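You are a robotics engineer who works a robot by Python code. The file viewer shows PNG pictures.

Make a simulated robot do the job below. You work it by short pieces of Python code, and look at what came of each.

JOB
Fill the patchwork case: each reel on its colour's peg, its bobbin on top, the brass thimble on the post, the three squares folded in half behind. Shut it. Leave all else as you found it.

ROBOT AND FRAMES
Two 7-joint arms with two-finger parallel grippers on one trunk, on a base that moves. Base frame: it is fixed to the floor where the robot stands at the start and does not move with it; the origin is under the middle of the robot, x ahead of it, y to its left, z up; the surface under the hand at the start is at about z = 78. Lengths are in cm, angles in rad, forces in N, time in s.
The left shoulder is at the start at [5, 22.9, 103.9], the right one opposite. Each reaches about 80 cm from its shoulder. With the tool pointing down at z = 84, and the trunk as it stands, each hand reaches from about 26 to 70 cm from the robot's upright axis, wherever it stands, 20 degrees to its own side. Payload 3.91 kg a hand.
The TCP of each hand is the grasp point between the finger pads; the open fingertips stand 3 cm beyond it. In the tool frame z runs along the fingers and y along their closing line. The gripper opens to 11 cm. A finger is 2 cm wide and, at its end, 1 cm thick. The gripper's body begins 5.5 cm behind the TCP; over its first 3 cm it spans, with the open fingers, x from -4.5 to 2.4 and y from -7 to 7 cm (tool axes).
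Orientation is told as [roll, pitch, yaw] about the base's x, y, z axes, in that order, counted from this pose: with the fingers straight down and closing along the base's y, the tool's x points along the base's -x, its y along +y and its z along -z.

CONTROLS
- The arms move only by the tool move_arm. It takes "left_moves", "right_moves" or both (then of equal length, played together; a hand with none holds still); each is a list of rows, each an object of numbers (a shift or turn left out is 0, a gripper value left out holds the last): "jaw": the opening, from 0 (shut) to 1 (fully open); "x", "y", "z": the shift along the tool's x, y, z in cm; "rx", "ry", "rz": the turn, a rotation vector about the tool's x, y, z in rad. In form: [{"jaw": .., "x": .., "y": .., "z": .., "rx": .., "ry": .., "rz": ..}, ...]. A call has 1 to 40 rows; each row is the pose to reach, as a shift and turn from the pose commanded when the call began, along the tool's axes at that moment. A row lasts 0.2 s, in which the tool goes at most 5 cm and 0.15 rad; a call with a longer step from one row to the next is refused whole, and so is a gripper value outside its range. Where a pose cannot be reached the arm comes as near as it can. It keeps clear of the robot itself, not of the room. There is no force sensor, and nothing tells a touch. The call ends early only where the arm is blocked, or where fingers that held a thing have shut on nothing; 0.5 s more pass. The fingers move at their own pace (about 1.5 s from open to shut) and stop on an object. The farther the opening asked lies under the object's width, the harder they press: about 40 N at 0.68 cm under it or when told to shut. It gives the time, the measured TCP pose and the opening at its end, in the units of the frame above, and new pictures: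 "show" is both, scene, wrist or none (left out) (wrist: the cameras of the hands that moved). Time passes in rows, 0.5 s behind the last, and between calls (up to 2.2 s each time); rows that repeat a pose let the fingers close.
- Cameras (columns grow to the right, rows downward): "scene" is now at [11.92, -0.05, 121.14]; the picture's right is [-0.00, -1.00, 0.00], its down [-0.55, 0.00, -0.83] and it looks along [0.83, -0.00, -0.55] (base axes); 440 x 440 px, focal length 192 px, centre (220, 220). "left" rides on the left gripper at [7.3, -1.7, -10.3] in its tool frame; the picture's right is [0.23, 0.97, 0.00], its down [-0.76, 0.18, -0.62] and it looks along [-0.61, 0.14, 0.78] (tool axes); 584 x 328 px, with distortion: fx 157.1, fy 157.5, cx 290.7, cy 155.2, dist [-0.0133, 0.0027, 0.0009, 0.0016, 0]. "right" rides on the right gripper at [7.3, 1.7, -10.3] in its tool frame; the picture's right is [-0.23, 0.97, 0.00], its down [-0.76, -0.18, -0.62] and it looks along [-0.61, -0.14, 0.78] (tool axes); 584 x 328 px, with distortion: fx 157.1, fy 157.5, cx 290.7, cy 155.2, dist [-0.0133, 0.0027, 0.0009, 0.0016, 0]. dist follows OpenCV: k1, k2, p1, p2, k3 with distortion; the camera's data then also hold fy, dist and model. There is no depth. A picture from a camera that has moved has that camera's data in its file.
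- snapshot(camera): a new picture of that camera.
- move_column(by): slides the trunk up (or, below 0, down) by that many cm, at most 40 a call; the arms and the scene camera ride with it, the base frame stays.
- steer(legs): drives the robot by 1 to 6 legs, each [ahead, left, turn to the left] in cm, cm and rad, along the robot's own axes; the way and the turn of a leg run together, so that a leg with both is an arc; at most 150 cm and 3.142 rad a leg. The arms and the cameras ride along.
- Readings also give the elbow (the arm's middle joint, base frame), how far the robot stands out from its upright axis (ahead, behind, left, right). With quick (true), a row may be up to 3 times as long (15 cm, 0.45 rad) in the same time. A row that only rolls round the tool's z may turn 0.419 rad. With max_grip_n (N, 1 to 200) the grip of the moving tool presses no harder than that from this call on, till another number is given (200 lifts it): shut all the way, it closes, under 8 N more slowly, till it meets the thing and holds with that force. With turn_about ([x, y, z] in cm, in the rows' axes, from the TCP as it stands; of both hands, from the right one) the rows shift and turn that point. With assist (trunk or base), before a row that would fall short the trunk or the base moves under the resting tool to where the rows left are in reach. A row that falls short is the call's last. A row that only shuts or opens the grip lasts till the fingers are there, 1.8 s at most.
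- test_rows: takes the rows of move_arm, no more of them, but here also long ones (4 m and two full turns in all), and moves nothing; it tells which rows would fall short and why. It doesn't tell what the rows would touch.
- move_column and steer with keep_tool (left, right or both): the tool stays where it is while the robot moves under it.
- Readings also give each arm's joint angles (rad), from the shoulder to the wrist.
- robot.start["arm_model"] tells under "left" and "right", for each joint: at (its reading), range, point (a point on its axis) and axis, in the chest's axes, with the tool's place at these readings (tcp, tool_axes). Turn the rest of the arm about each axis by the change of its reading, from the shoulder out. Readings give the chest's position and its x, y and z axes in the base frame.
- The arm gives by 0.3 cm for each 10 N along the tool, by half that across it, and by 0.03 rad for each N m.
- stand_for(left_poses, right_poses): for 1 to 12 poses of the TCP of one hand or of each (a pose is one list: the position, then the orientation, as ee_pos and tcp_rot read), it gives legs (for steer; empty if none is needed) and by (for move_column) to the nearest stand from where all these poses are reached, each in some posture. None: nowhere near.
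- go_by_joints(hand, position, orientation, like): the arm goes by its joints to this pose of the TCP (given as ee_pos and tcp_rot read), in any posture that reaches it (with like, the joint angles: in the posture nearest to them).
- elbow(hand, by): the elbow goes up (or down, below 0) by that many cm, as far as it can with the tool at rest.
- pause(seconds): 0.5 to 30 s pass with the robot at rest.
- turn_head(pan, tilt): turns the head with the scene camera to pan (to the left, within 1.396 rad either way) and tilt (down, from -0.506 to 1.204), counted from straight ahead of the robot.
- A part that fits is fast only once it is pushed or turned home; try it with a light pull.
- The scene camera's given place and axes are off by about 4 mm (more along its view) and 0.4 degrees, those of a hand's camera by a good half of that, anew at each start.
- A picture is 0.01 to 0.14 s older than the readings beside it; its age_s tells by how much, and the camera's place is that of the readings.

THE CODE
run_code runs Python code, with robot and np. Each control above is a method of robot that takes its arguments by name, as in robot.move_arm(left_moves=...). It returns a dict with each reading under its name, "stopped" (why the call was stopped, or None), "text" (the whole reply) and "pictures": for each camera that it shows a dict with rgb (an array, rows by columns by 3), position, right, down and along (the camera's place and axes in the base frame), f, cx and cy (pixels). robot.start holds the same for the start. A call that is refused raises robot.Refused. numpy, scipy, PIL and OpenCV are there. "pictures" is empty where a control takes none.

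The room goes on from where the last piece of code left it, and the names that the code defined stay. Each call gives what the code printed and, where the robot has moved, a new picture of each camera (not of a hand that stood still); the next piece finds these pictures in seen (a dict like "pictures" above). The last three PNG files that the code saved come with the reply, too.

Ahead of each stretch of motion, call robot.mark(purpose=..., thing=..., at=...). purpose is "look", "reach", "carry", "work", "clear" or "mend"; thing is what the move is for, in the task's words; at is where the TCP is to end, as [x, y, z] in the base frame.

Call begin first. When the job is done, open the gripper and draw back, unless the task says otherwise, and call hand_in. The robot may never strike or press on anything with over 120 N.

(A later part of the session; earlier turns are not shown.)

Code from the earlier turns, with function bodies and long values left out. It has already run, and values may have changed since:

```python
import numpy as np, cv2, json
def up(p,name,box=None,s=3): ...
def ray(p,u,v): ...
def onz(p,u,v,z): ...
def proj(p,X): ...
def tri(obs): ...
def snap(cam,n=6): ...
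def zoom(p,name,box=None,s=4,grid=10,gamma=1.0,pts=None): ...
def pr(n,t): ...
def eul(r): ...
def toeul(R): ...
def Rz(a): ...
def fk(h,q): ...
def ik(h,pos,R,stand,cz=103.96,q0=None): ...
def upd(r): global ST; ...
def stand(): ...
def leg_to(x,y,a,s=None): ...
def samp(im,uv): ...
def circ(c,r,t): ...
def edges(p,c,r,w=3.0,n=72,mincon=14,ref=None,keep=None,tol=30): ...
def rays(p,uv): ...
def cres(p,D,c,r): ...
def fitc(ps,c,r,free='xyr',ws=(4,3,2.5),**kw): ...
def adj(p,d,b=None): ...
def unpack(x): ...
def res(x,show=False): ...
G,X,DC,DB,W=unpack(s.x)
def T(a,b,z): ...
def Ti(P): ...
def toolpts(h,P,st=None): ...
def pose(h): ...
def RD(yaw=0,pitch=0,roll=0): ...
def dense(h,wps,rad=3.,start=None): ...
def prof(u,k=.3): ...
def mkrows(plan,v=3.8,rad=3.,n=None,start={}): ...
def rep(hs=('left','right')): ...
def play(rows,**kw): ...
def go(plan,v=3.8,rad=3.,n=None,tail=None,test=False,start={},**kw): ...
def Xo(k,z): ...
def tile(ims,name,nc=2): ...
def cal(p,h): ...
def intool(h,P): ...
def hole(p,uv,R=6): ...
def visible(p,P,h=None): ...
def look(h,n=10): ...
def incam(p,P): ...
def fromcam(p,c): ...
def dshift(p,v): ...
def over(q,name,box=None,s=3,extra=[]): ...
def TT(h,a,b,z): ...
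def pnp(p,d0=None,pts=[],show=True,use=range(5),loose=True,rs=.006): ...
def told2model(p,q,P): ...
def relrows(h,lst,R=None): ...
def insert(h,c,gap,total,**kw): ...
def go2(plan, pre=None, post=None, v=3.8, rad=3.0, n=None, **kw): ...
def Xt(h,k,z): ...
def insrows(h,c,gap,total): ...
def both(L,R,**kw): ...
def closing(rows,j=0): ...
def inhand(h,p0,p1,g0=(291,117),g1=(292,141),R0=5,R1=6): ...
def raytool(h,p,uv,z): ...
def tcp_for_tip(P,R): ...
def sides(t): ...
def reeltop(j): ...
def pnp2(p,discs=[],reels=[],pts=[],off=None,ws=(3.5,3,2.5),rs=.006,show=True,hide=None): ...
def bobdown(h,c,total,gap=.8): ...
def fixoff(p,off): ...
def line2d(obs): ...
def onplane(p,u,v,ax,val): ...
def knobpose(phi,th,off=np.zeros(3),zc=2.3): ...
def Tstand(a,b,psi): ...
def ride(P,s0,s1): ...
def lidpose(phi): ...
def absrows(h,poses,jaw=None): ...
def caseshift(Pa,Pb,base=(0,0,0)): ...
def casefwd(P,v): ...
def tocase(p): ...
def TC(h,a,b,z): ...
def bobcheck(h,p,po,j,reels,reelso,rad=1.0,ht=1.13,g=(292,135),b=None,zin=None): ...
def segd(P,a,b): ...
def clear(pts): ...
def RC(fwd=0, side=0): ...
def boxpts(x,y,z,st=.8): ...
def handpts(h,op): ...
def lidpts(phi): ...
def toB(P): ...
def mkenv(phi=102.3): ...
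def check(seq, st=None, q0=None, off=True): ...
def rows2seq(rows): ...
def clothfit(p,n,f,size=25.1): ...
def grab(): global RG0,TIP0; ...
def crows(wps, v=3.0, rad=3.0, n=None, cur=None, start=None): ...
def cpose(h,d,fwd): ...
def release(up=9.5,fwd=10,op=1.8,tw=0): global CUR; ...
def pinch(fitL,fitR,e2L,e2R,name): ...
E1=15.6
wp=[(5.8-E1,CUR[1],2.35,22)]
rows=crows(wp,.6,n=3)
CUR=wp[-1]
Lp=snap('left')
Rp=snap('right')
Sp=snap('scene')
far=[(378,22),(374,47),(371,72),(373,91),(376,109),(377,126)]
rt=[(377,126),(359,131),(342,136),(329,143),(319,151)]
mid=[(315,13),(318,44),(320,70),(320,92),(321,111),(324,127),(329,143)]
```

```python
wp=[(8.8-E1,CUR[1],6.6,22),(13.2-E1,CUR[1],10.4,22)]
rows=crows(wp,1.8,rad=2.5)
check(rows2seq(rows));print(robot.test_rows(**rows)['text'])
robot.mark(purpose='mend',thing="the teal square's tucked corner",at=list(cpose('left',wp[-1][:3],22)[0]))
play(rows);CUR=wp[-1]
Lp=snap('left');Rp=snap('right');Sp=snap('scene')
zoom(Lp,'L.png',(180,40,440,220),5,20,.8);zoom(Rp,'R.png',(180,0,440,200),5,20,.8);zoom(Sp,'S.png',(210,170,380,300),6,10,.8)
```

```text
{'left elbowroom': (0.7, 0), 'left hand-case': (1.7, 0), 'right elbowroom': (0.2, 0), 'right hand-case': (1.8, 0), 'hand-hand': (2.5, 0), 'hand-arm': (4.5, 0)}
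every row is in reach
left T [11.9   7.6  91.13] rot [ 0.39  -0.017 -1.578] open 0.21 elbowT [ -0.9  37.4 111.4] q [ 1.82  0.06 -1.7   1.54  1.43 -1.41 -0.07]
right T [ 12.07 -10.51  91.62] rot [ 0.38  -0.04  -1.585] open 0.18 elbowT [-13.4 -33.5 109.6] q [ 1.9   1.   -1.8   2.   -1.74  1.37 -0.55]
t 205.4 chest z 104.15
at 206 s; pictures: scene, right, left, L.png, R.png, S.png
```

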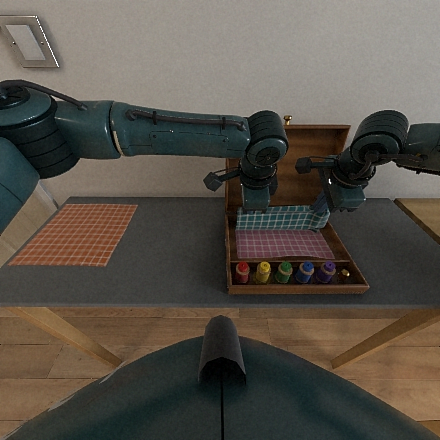

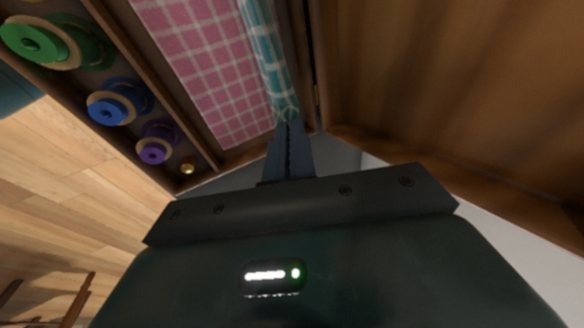

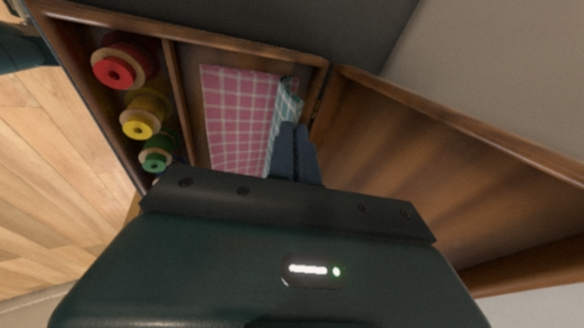

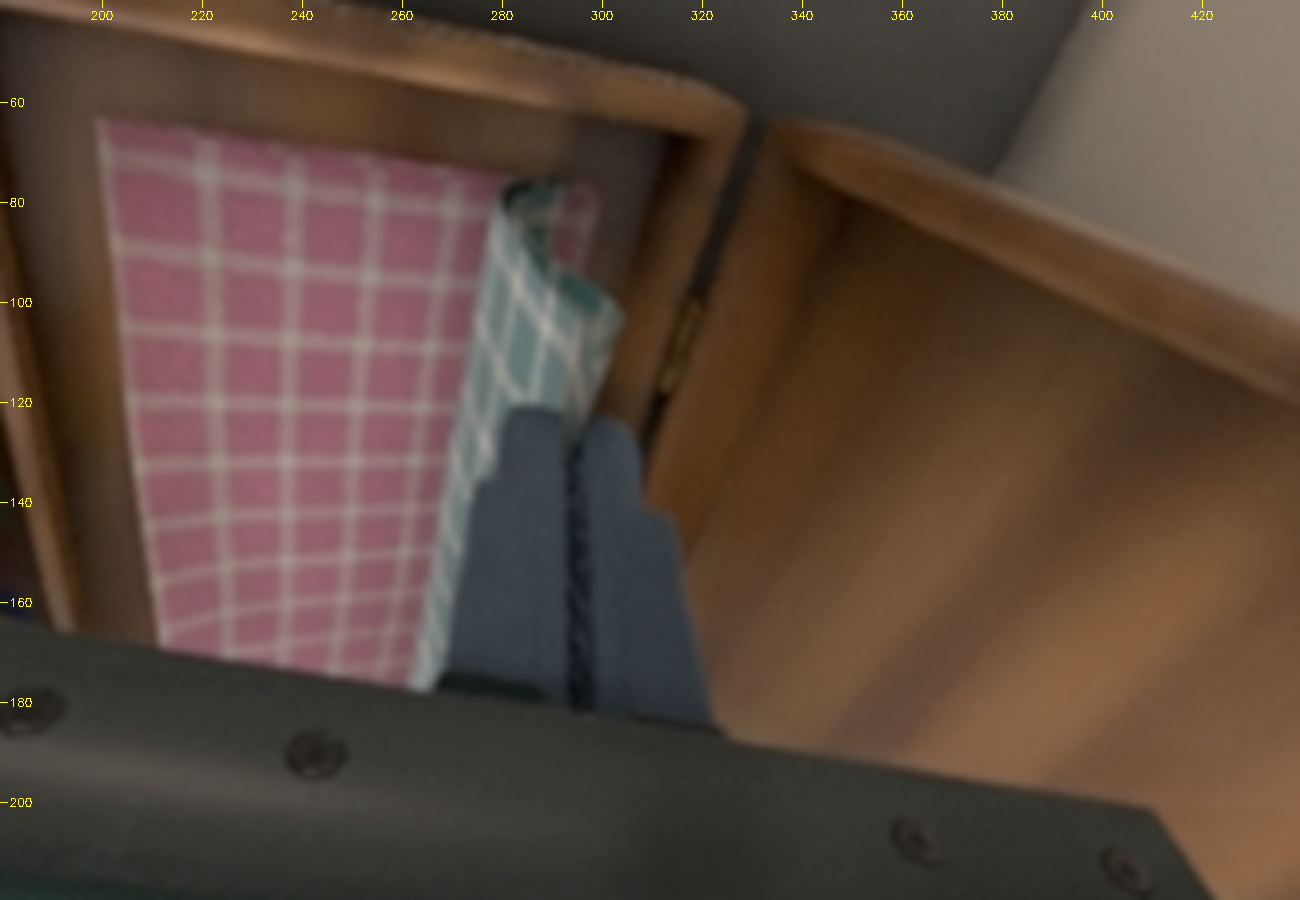

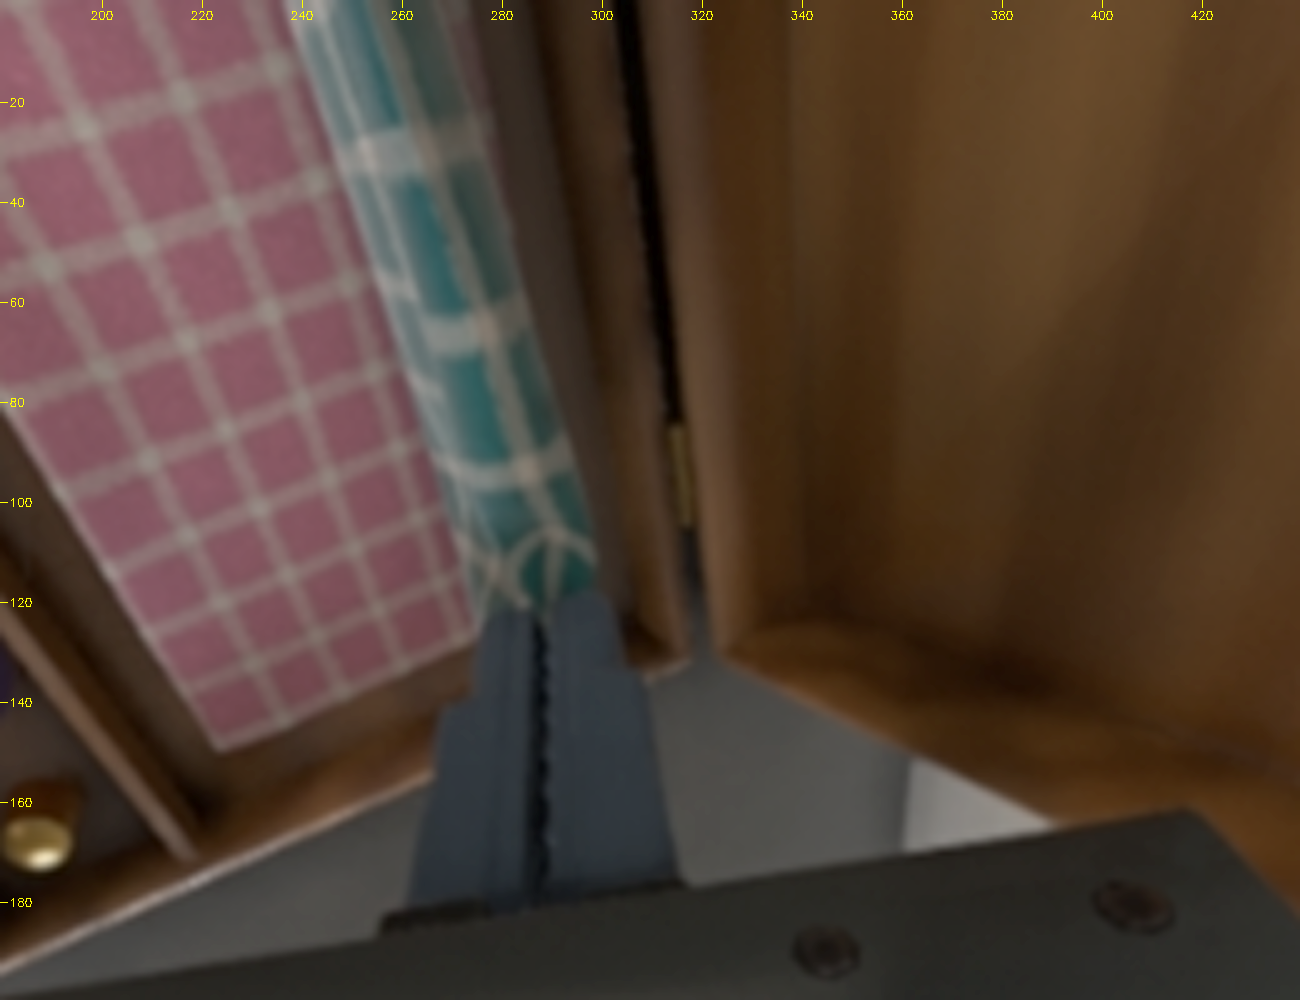

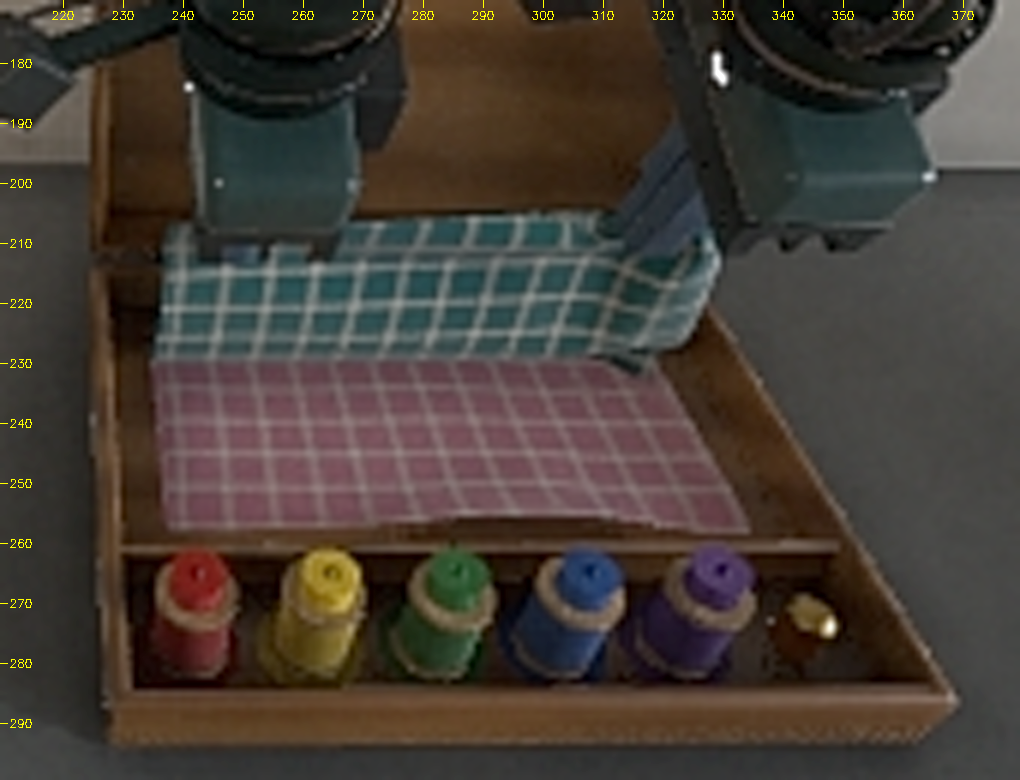

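```python
wp=[(15.5-E1,CUR[1],13.6,24),(19.5-E1,CUR[1],16.0,30)]
rows=crows(wp,1.8,rad=2.5)
check(rows2seq(rows));print(robot.test_rows(**rows)['text'])
for e1,dz,f in [(22.5,15.3,30),(23.5,15.3,36),(24.5,15,42),(24.5,14,42)]:
    r2=crows(wp+[(e1-E1,CUR[1],dz,f)],2.2);print(e1,dz,f);check(rows2seq(r2));print(robot.test_rows(**r2)['text'])
```

```text
{'left elbowroom': (1.0, 1), 'left hand-lid': (4.3, 6), 'right elbowroom': (0.5, 0), 'right hand-lid': (4.1, 6), 'hand-hand': (2.5, 6), 'hand-arm': (4.5, 0)}
every row is in reach
22.5 15.3 30
{'left elbowroom': (1.0, 0), 'left hand-lid': (1.3, 7), 'right elbowroom': (0.5, 0), 'right hand-lid': (1.0, 7), 'hand-hand': (2.5, 7), 'hand-arm': (4.5, 0)}
every row is in reach
23.5 15.3 36
{'left elbowroom': (1.0, 1), 'left hand-lid': (1.4, 8), 'right elbowroom': (0.5, 0), 'right hand-lid': (1.2, 8), 'hand-hand': (2.5, 8), 'hand-arm': (4.5, 0)}
every row is in reach
24.5 15 42
{'left elbowroom': (1.0, 1), 'left hand-lid': (1.5, 8), 'right elbowroom': (0.5, 0), 'right hand-lid': (1.3, 8), 'hand-hand': (2.5, 8), 'hand-arm': (4.5, 0)}
every row is in reach
24.5 14 42
{'left elbowroom': (1.0, 1), 'left hand-lid': (1.5, 9), 'right elbowroom': (0.5, 0), 'right hand-lid': (1.2, 9), 'hand-hand': (2.5, 9), 'hand-arm': (4.5, 0)}
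every row is in reach
at 206 s; pictures: scene
```

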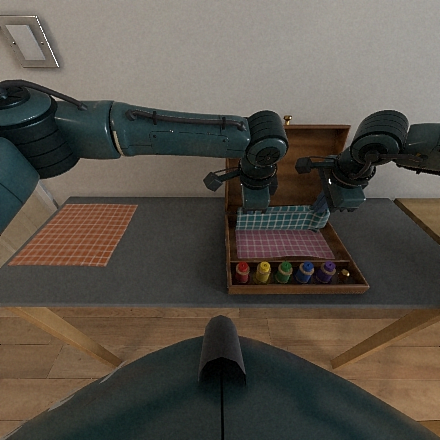

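```python
robot.mark(purpose='mend',thing="the teal square, lifted to free its tucked corner",at=list(cpose('left',wp[-1][:3],30)[0]))
play(rows);CUR=wp[-1]
Lp=snap('left');Rp=snap('right');Sp=snap('scene')
zoom(Lp,'L.png',(180,20,400,200),5,20,.8);zoom(Rp,'R.png',(160,0,400,200),5,20,.8);zoom(Sp,'S.png',(210,150,380,280),7,10,.8)
```

```text
left T [17.82  7.63 96.48] rot [ 0.527 -0.024 -1.595] open 0.21 elbowT [ -1.4  36.8 113.4] q [ 1.88  0.04 -1.69  1.37  1.39 -1.37 -0.22]
right T [ 17.99 -10.55  97.15] rot [ 0.531 -0.049 -1.594] open 0.18 elbowT [-11.8 -31.8 111.1] q [ 1.94  0.92 -1.74  1.83 -1.78  1.35 -0.62]
t 207.4 chest z 104.19
at 208 s; pictures: scene, right, left, L.png, R.png, S.png
```

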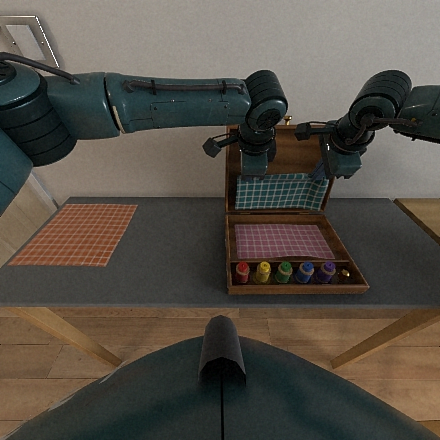

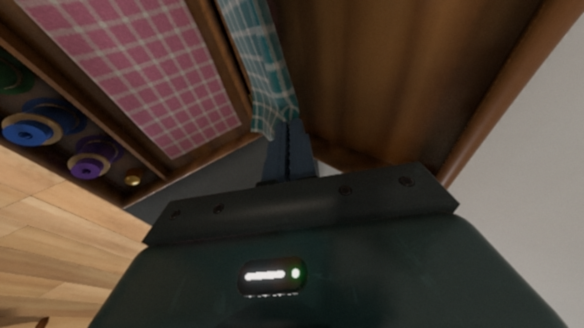

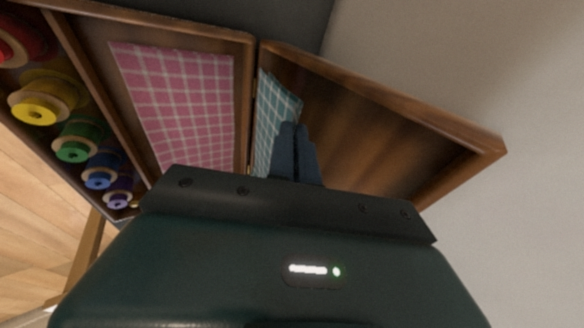

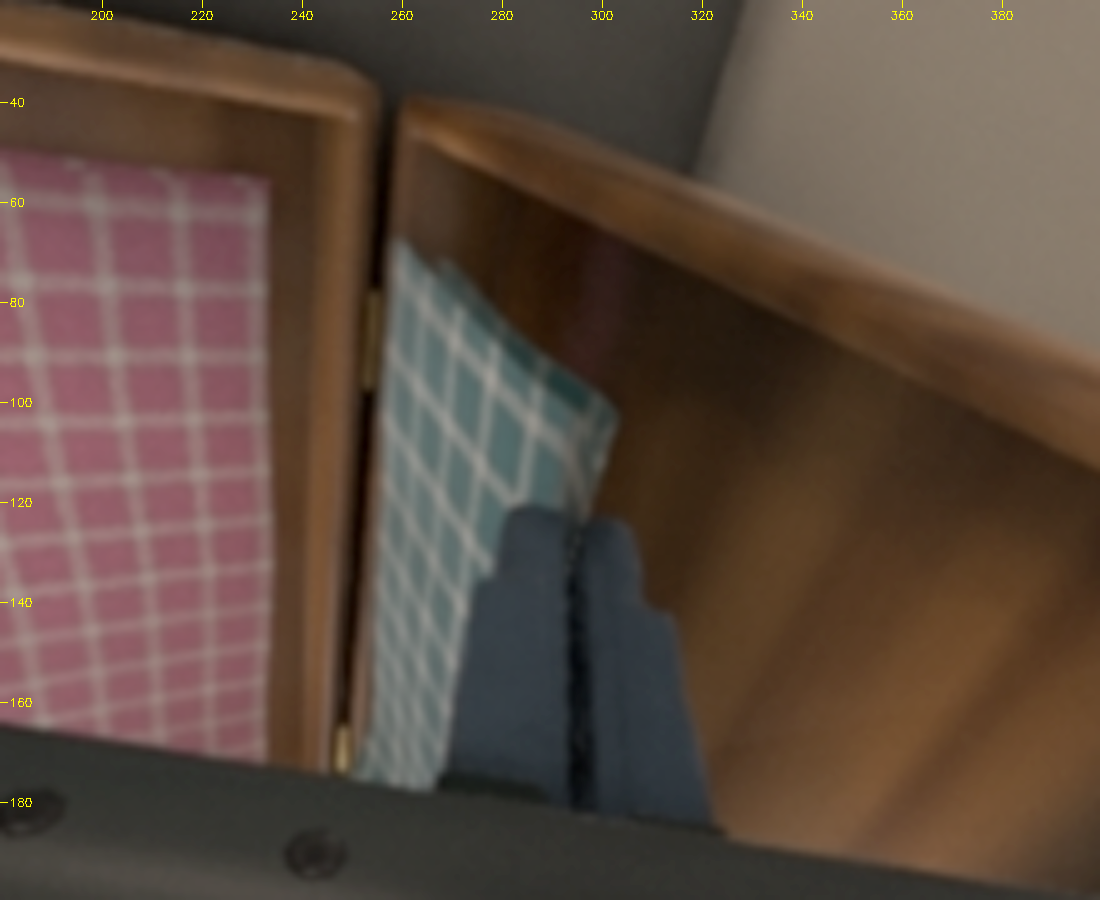

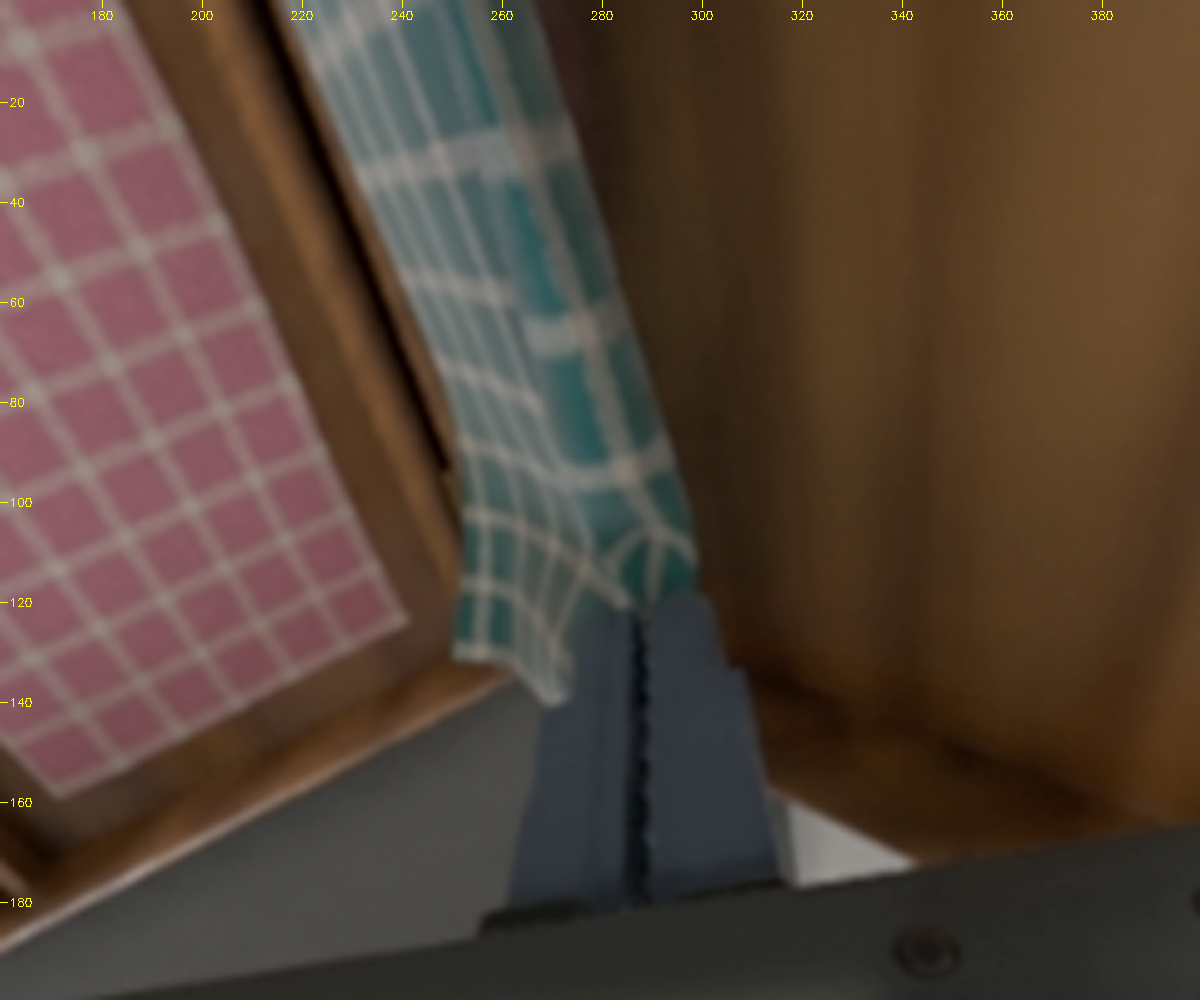

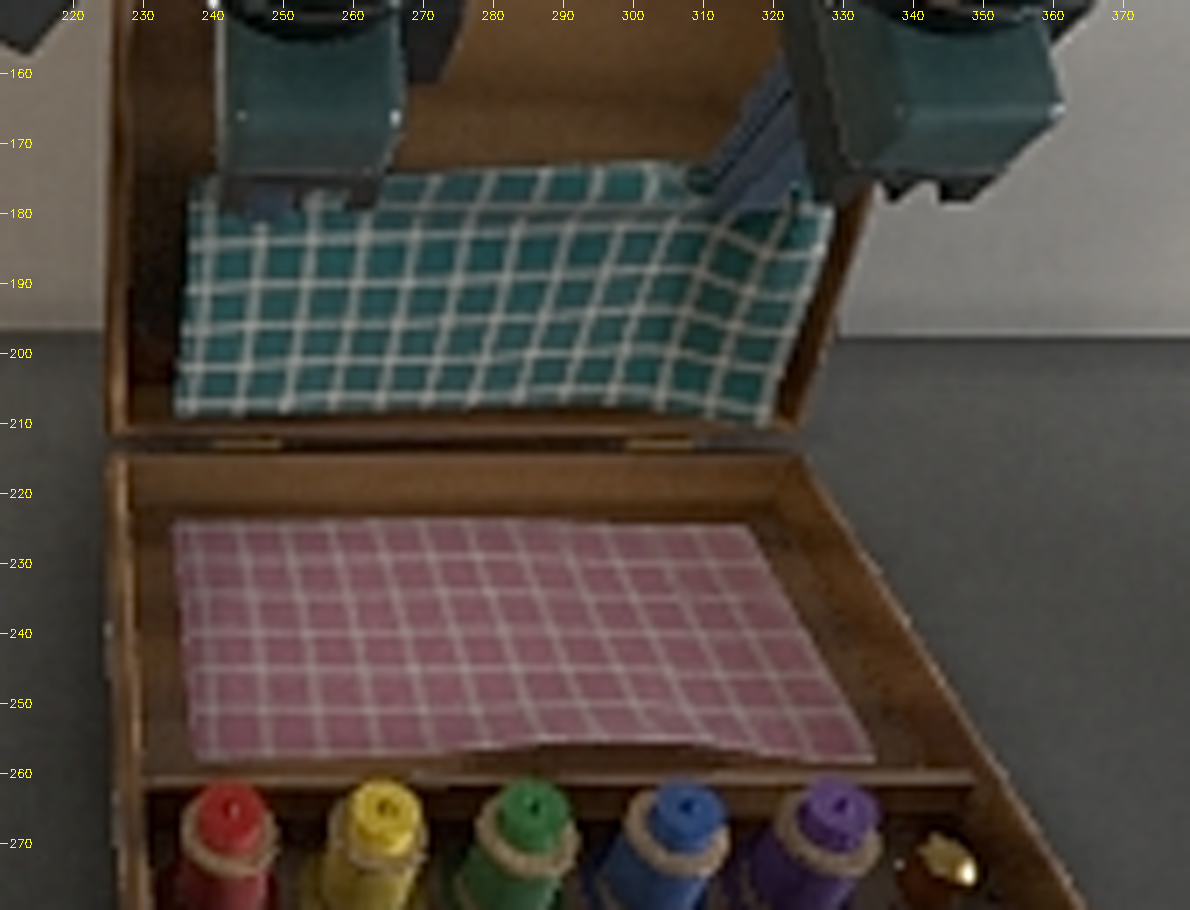

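```python
Sa=adj(Sp,DC['S'])
def tr2(p,a,q,b):
    o1,d1=ray(p,*a);o2,d2=ray(q,*b);M=np.zeros((3,3));v=np.zeros(3)
    for o,d in((o1,d1),(o2,d2)):
        d=d/np.linalg.norm(d);P=np.eye(3)-np.outer(d,d);M+=P;v+=P@o
    X=np.linalg.solve(M,v);return Ti(X).round(2),round(float(np.linalg.norm(np.cross(X-o1,d1/np.linalg.norm(d1)))),2)
print('R corner',tr2(Rp,(250.5,131),Sa,(319,210)))
print('L corner',tr2(Lp,(259,67),Sa,(234.7,209)))
print('R x3',tr2(Rp,(251,104),Sa,(304.5,208.5)),tr2(Rp,(251,116),Sa,(311,209)),tr2(Rp,(251,89),Sa,(298,208)))
print('lid lip',onplane(Lp,258,60,1,10.5),onplane(Lp,258,68,2,82.5),onplane(Lp,250,60,2,81.1),onplane(Lp,243,60,2,81.1))
print({h:Ti(pose(h)[0]+3*pose(h)[1][:,2]) for h in('left','right')})
```

```text
R corner (array([ 17.2 , -13.75,  85.06]), 0.07)
L corner (array([20.08, 10.  , 82.9 ]), 0.1)
R x3 (array([ 19.01, -10.52,  84.09]), 0.08) (array([ 18.24, -11.97,  84.54]), 0.04) (array([19.9 , -8.92, 83.55]), 0.02)
lid lip [20.58 10.5  81.02] [20.09  9.87 82.5 ] [19.43 10.39 81.1 ] [18.49 10.29 81.1 ]
{'left': array([19.32418265,  7.53521228, 93.88778738]), 'right': array([ 19.50660224, -10.71254356,  94.56620164])}
at 208 s; pictures: none, as the robot has not moved
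```

```python
D2=CUR[1]
wp=[(24.4-E1,D2,15.4,42),(23.4-E1,D2,12.0,42),(17.5-E1,D2,11.0,34)]
rows=crows(wp,1.5,rad=1.3)
check(rows2seq(rows));tr_=robot.test_rows(**rows)['text'];print(tr_,len(rows['left_moves']))
assert 'every row' in tr_
robot.mark(purpose='mend',thing="the teal square's hem, swept back over the rim",at=list(cpose('left',wp[-1][:3],34)[0]))
play(rows);CUR=wp[-1]
Lp=snap('left');Rp=snap('right');Sp=snap('scene')
zoom(Lp,'L.png',(180,20,400,200),5,20,.8);zoom(Rp,'R.png',(160,0,400,200),5,20,.8);zoom(Sp,'S.png',(210,150,380,280),7,10,.8)
```

```text
{'left elbowroom': (1.0, 13), 'left hand-lid': (1.8, 5), 'right elbowroom': (0.5, 10), 'right hand-lid': (1.5, 5), 'hand-hand': (2.5, 13), 'hand-arm': (4.6, 1)}
every row is in reach 14
left T [15.76  7.69 91.38] rot [ 0.609 -0.019 -1.583] open 0.21 elbowT [ -0.9  37.3 111.6] q [ 1.83  0.06 -1.77  1.54  1.22 -1.33 -0.01]
right T [ 15.77 -10.49  91.96] rot [ 0.59  -0.036 -1.601] open 0.18 elbowT [-13.2 -33.4 109. ] q [ 1.86  1.   -1.8   2.   -1.96  1.25 -0.47]
t 211.6 chest z 104.15
at 212 s; pictures: scene, right, left, L.png, R.png, S.png
```

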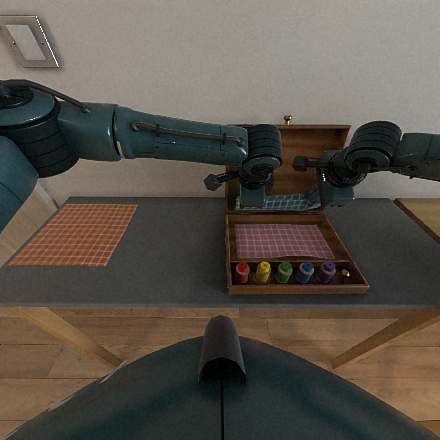

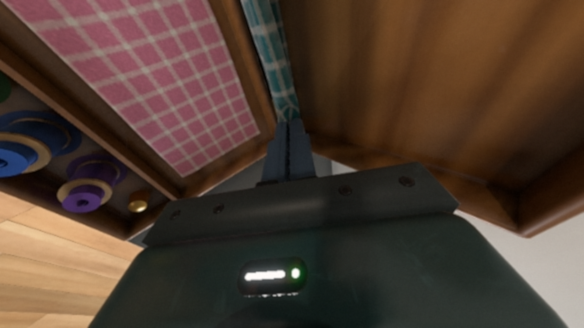

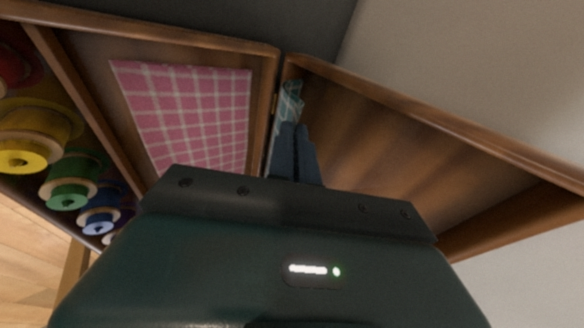

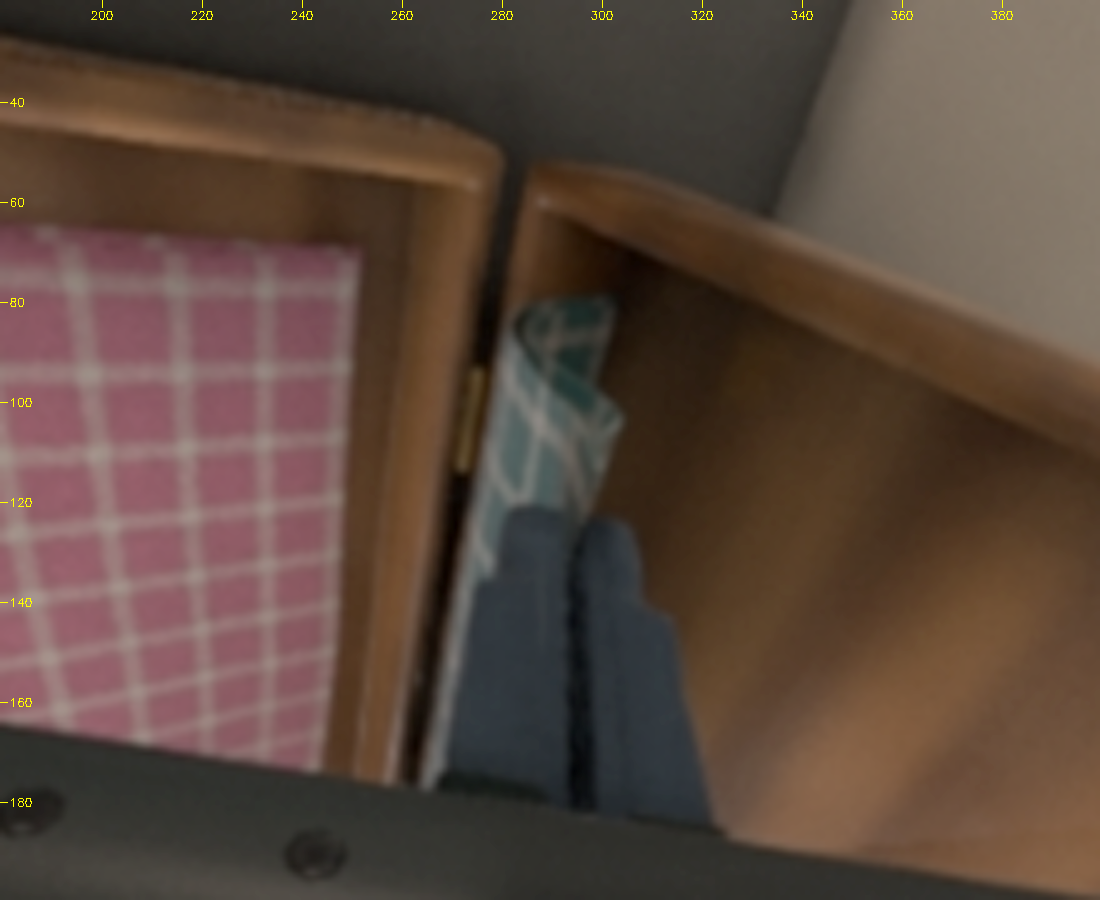

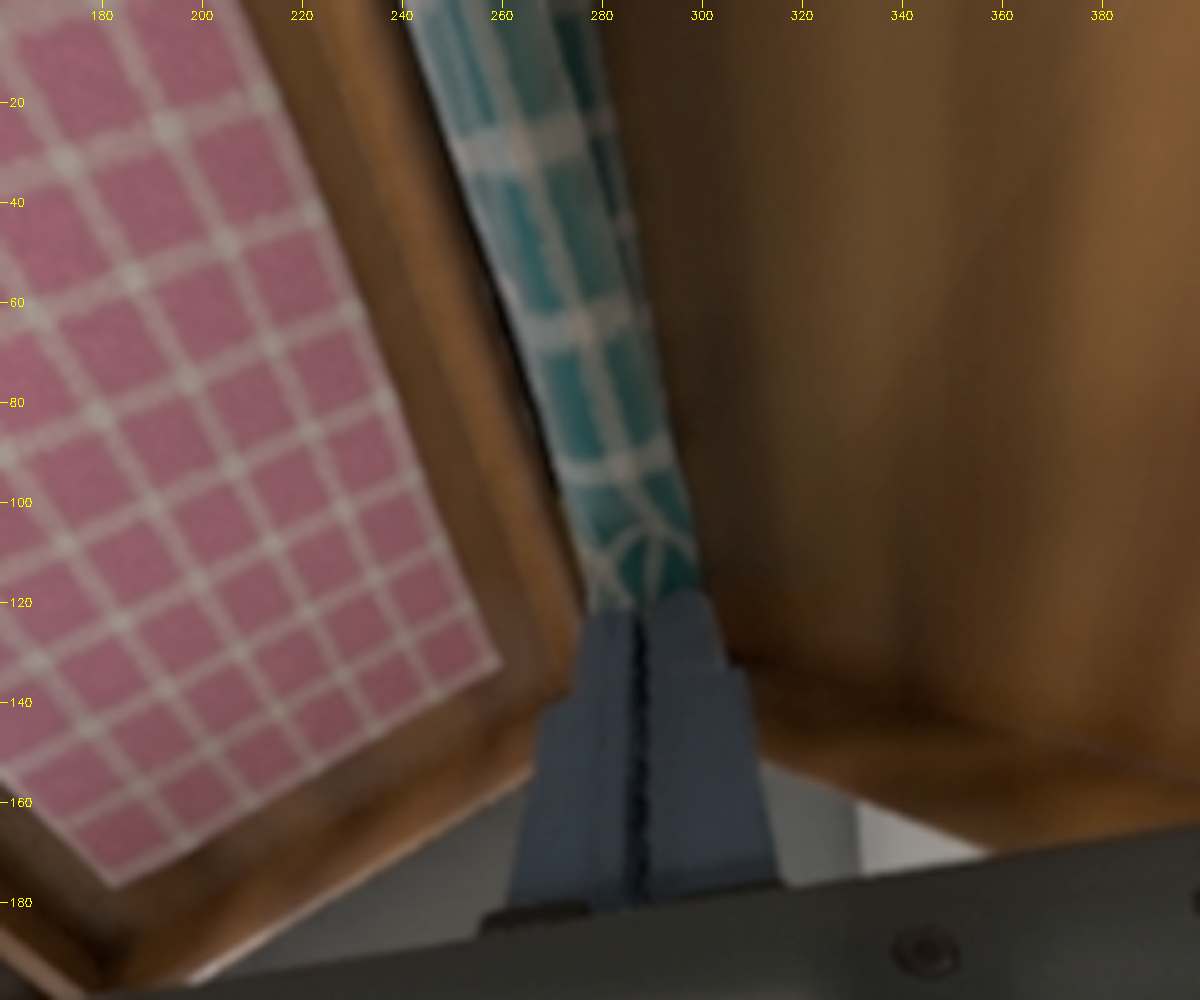

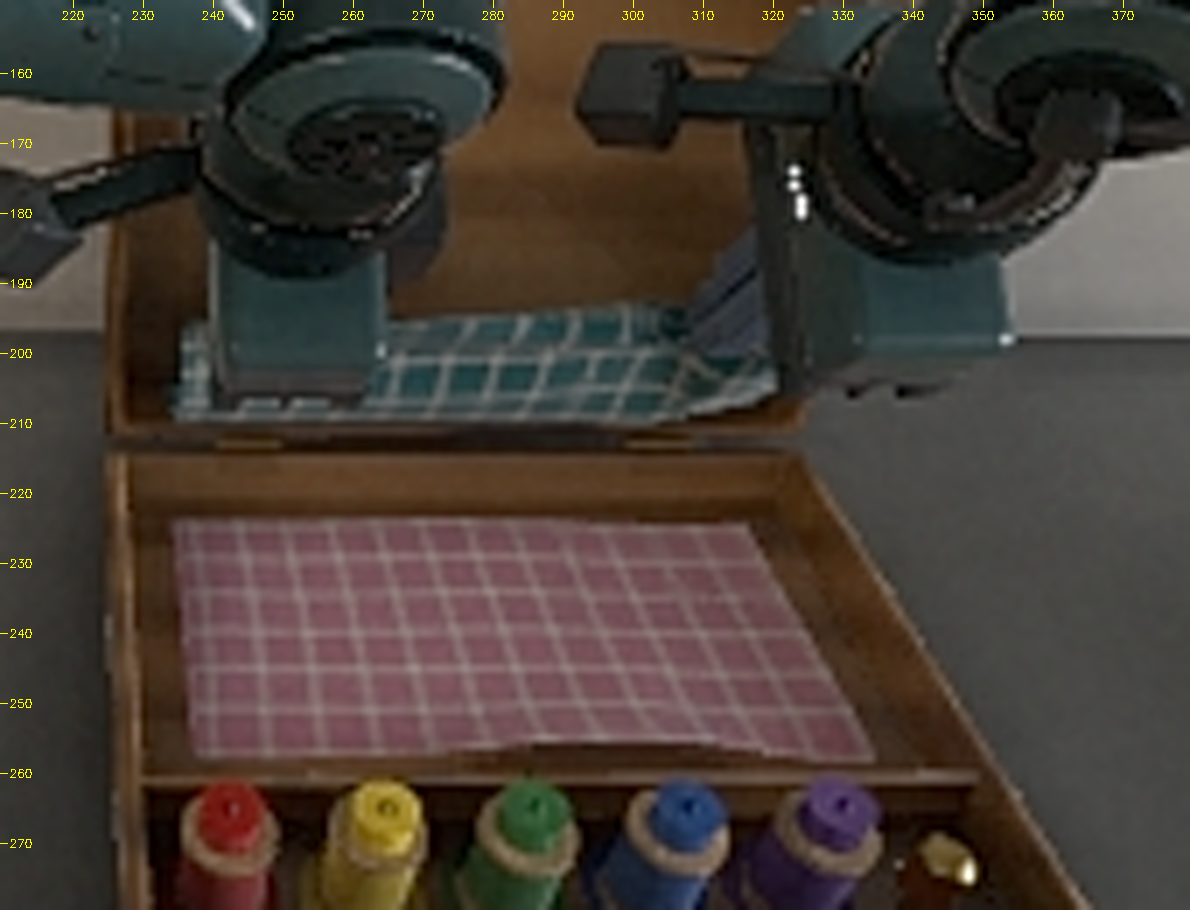

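```python
wp=[(12.8-E1,D2,7.6,29),(8.8-E1,D2,4.0,23),(5.9-E1,D2,2.35,22)]
rows=crows(wp,1.4,rad=2)
check(rows2seq(rows));tr_=robot.test_rows(**rows)['text'];print(tr_,len(rows['left_moves']))
assert 'every row' in tr_
robot.mark(purpose='carry',thing="the teal square, laid folded on the pink one",at=list(cpose('left',wp[-1][:3],22)[0]))
play(rows);CUR=wp[-1]
Lp=snap('left');Rp=snap('right');Sp=snap('scene')
zoom(Lp,'L.png',(220,60,440,220),6,20,.8);zoom(Rp,'R.png',(200,0,440,200),5,20,.8);zoom(Sp,'S.png',(210,190,380,300),6,10,.8)
```

```text
{'left elbowroom': (0.7, 11), 'left hand-case': (1.5, 14), 'left hand-lid': (5.3, 0), 'right elbowroom': (0.2, 12), 'right hand-case': (1.6, 14), 'hand-hand': (2.5, 9), 'hand-arm': (4.5, 7)}
every row is in reach 15
left T [ 4.56  7.63 83.13] rot [ 0.389 -0.019 -1.591] open 0.21 elbowT [ -0.3  37.2 108. ] q [ 1.71  0.05 -1.81  1.8   1.26 -1.37  0.22]
right T [  4.79 -10.58  83.58] rot [ 0.395 -0.044 -1.58 ] open 0.18 elbowT [-16.5 -35.9 106.2] q [ 1.76  1.15 -1.9   2.3  -2.    1.3  -0.34]
t 214.9 chest z 104.04
at 215 s; pictures: scene, right, left, L.png, R.png, S.png
```

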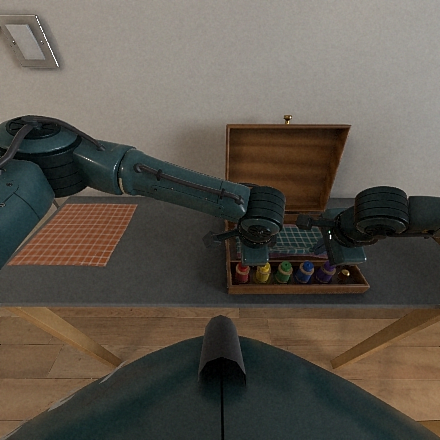

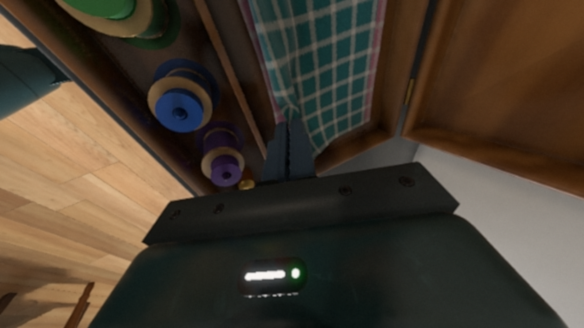

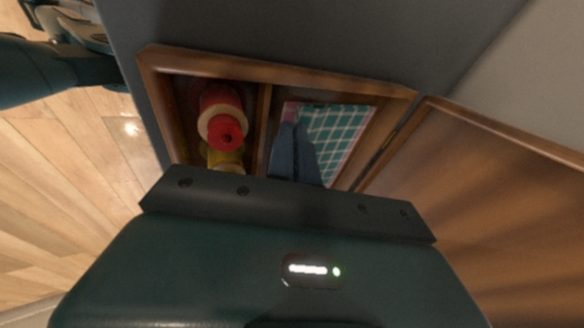

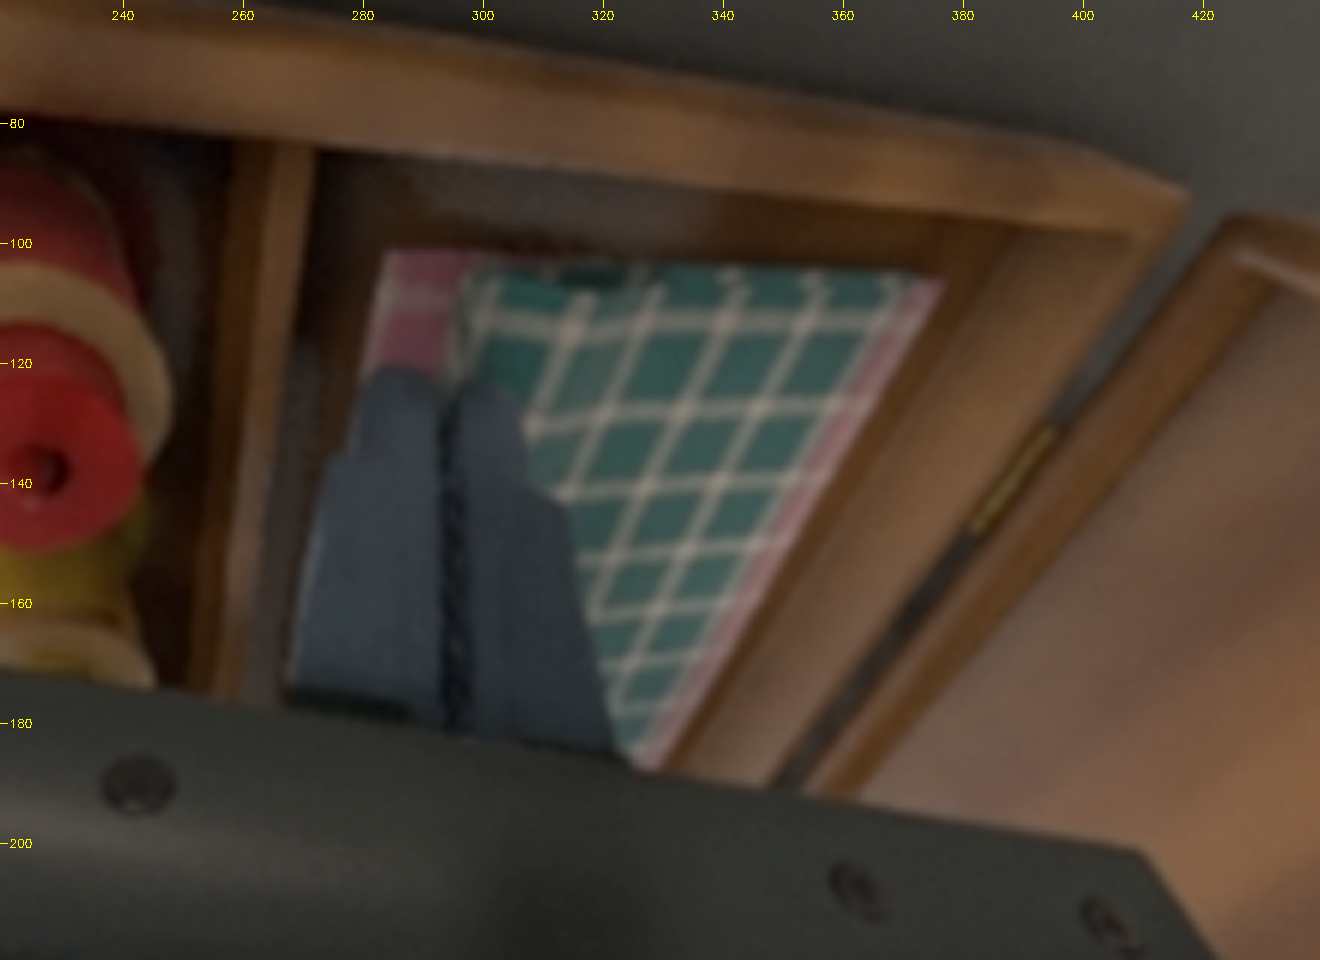

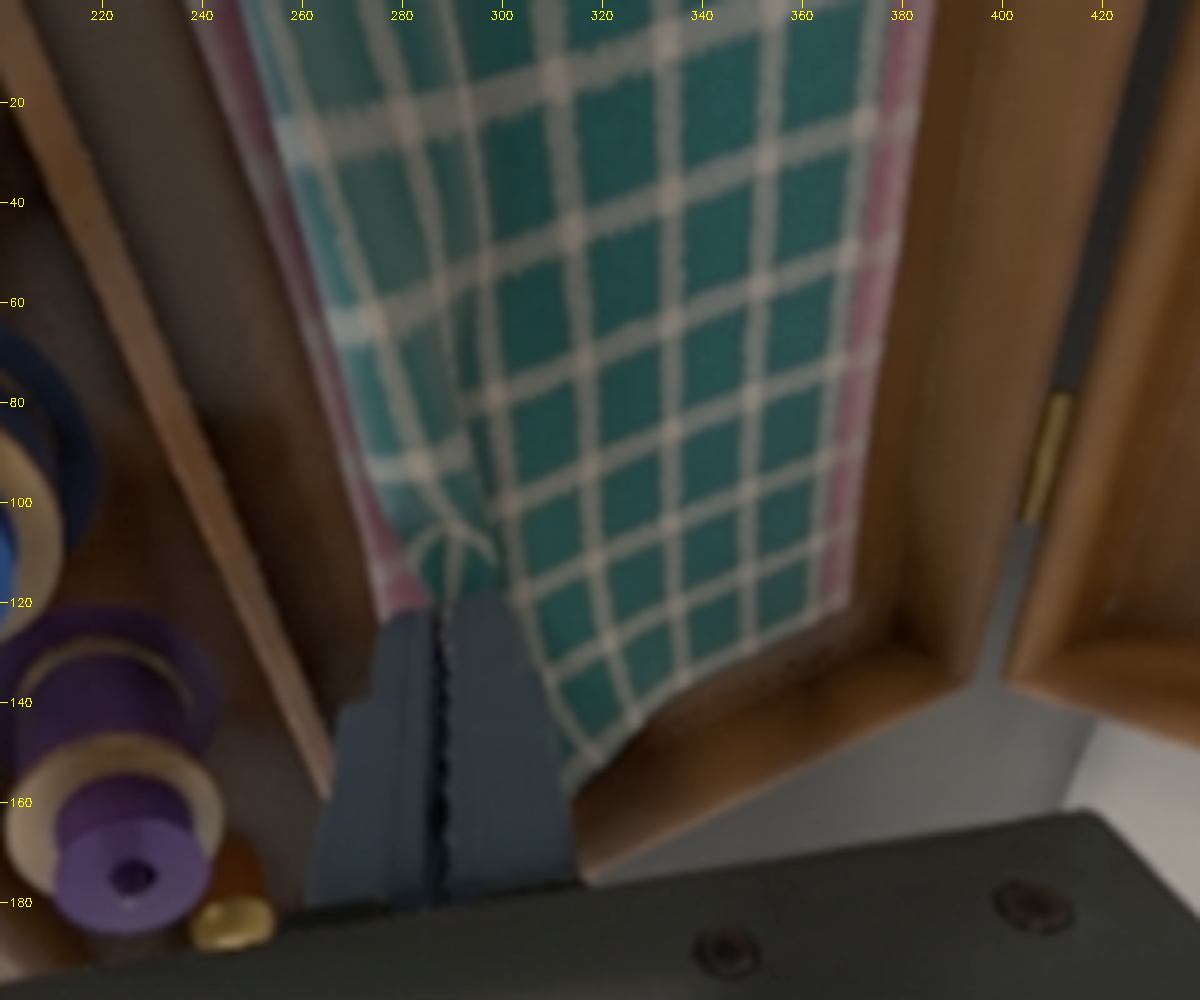

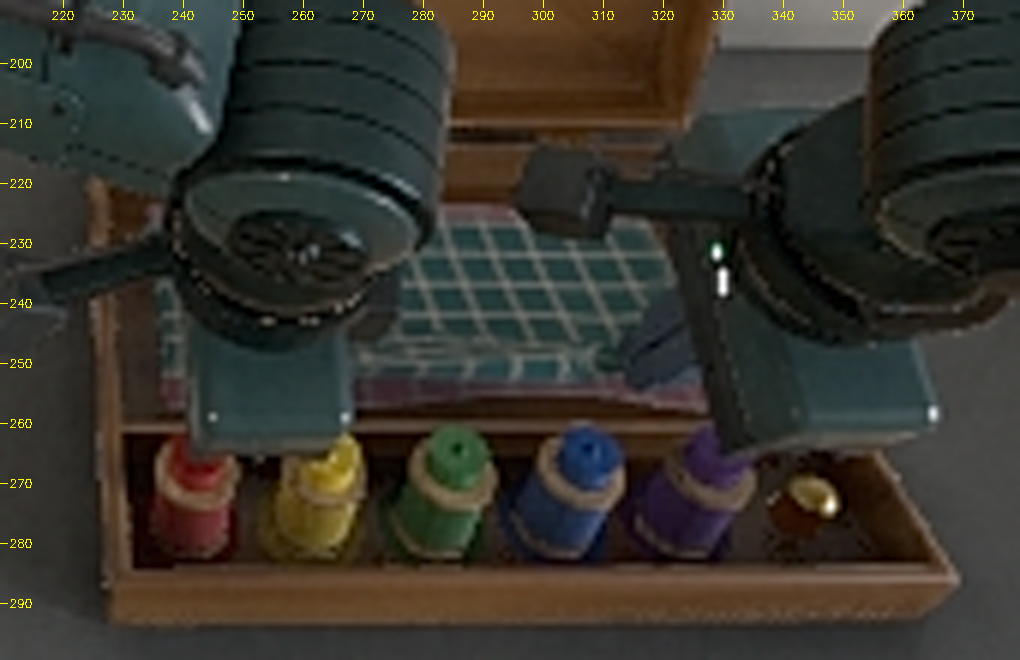

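```python
rows=release()
robot.mark(purpose='clear',thing='the teal square',at=list(cpose('left',CUR[:3],CUR[3])[0]))
play(rows)
Lp=snap('left');Rp=snap('right');Sp=snap('scene')
zoom(Lp,'L.png',(200,20,440,200),5,20,.8);zoom(Rp,'R.png',(180,0,420,200),5,20,.8);zoom(Sp,'S.png',(210,190,380,300),7,10,.8)
```

```text
{'left elbowroom': (0.7, 0), 'left hand-case': (0.6, 0), 'right elbowroom': (0.2, 0), 'right hand-case': (0.8, 0), 'hand-hand': (2.5, 0), 'hand-arm': (4.5, 6)}
every row is in reach
left T [ 6.27  7.78 92.74] rot [ 0.178 -0.026 -1.574] open 4.42 elbowT [ -0.9  38.1 111.3] q [ 1.81  0.09 -1.6   1.6   1.63 -1.52 -0.06]
right T [  6.38 -10.55  93.29] rot [ 0.168 -0.049 -1.585] open 4.37 elbowT [-14.5 -33.8 110.5] q [ 1.96  1.03 -1.76  2.05 -1.5   1.56 -0.56]
t 217.2 chest z 104.06
at 217 s; pictures: scene, right, left, L.png, R.png, S.png
```

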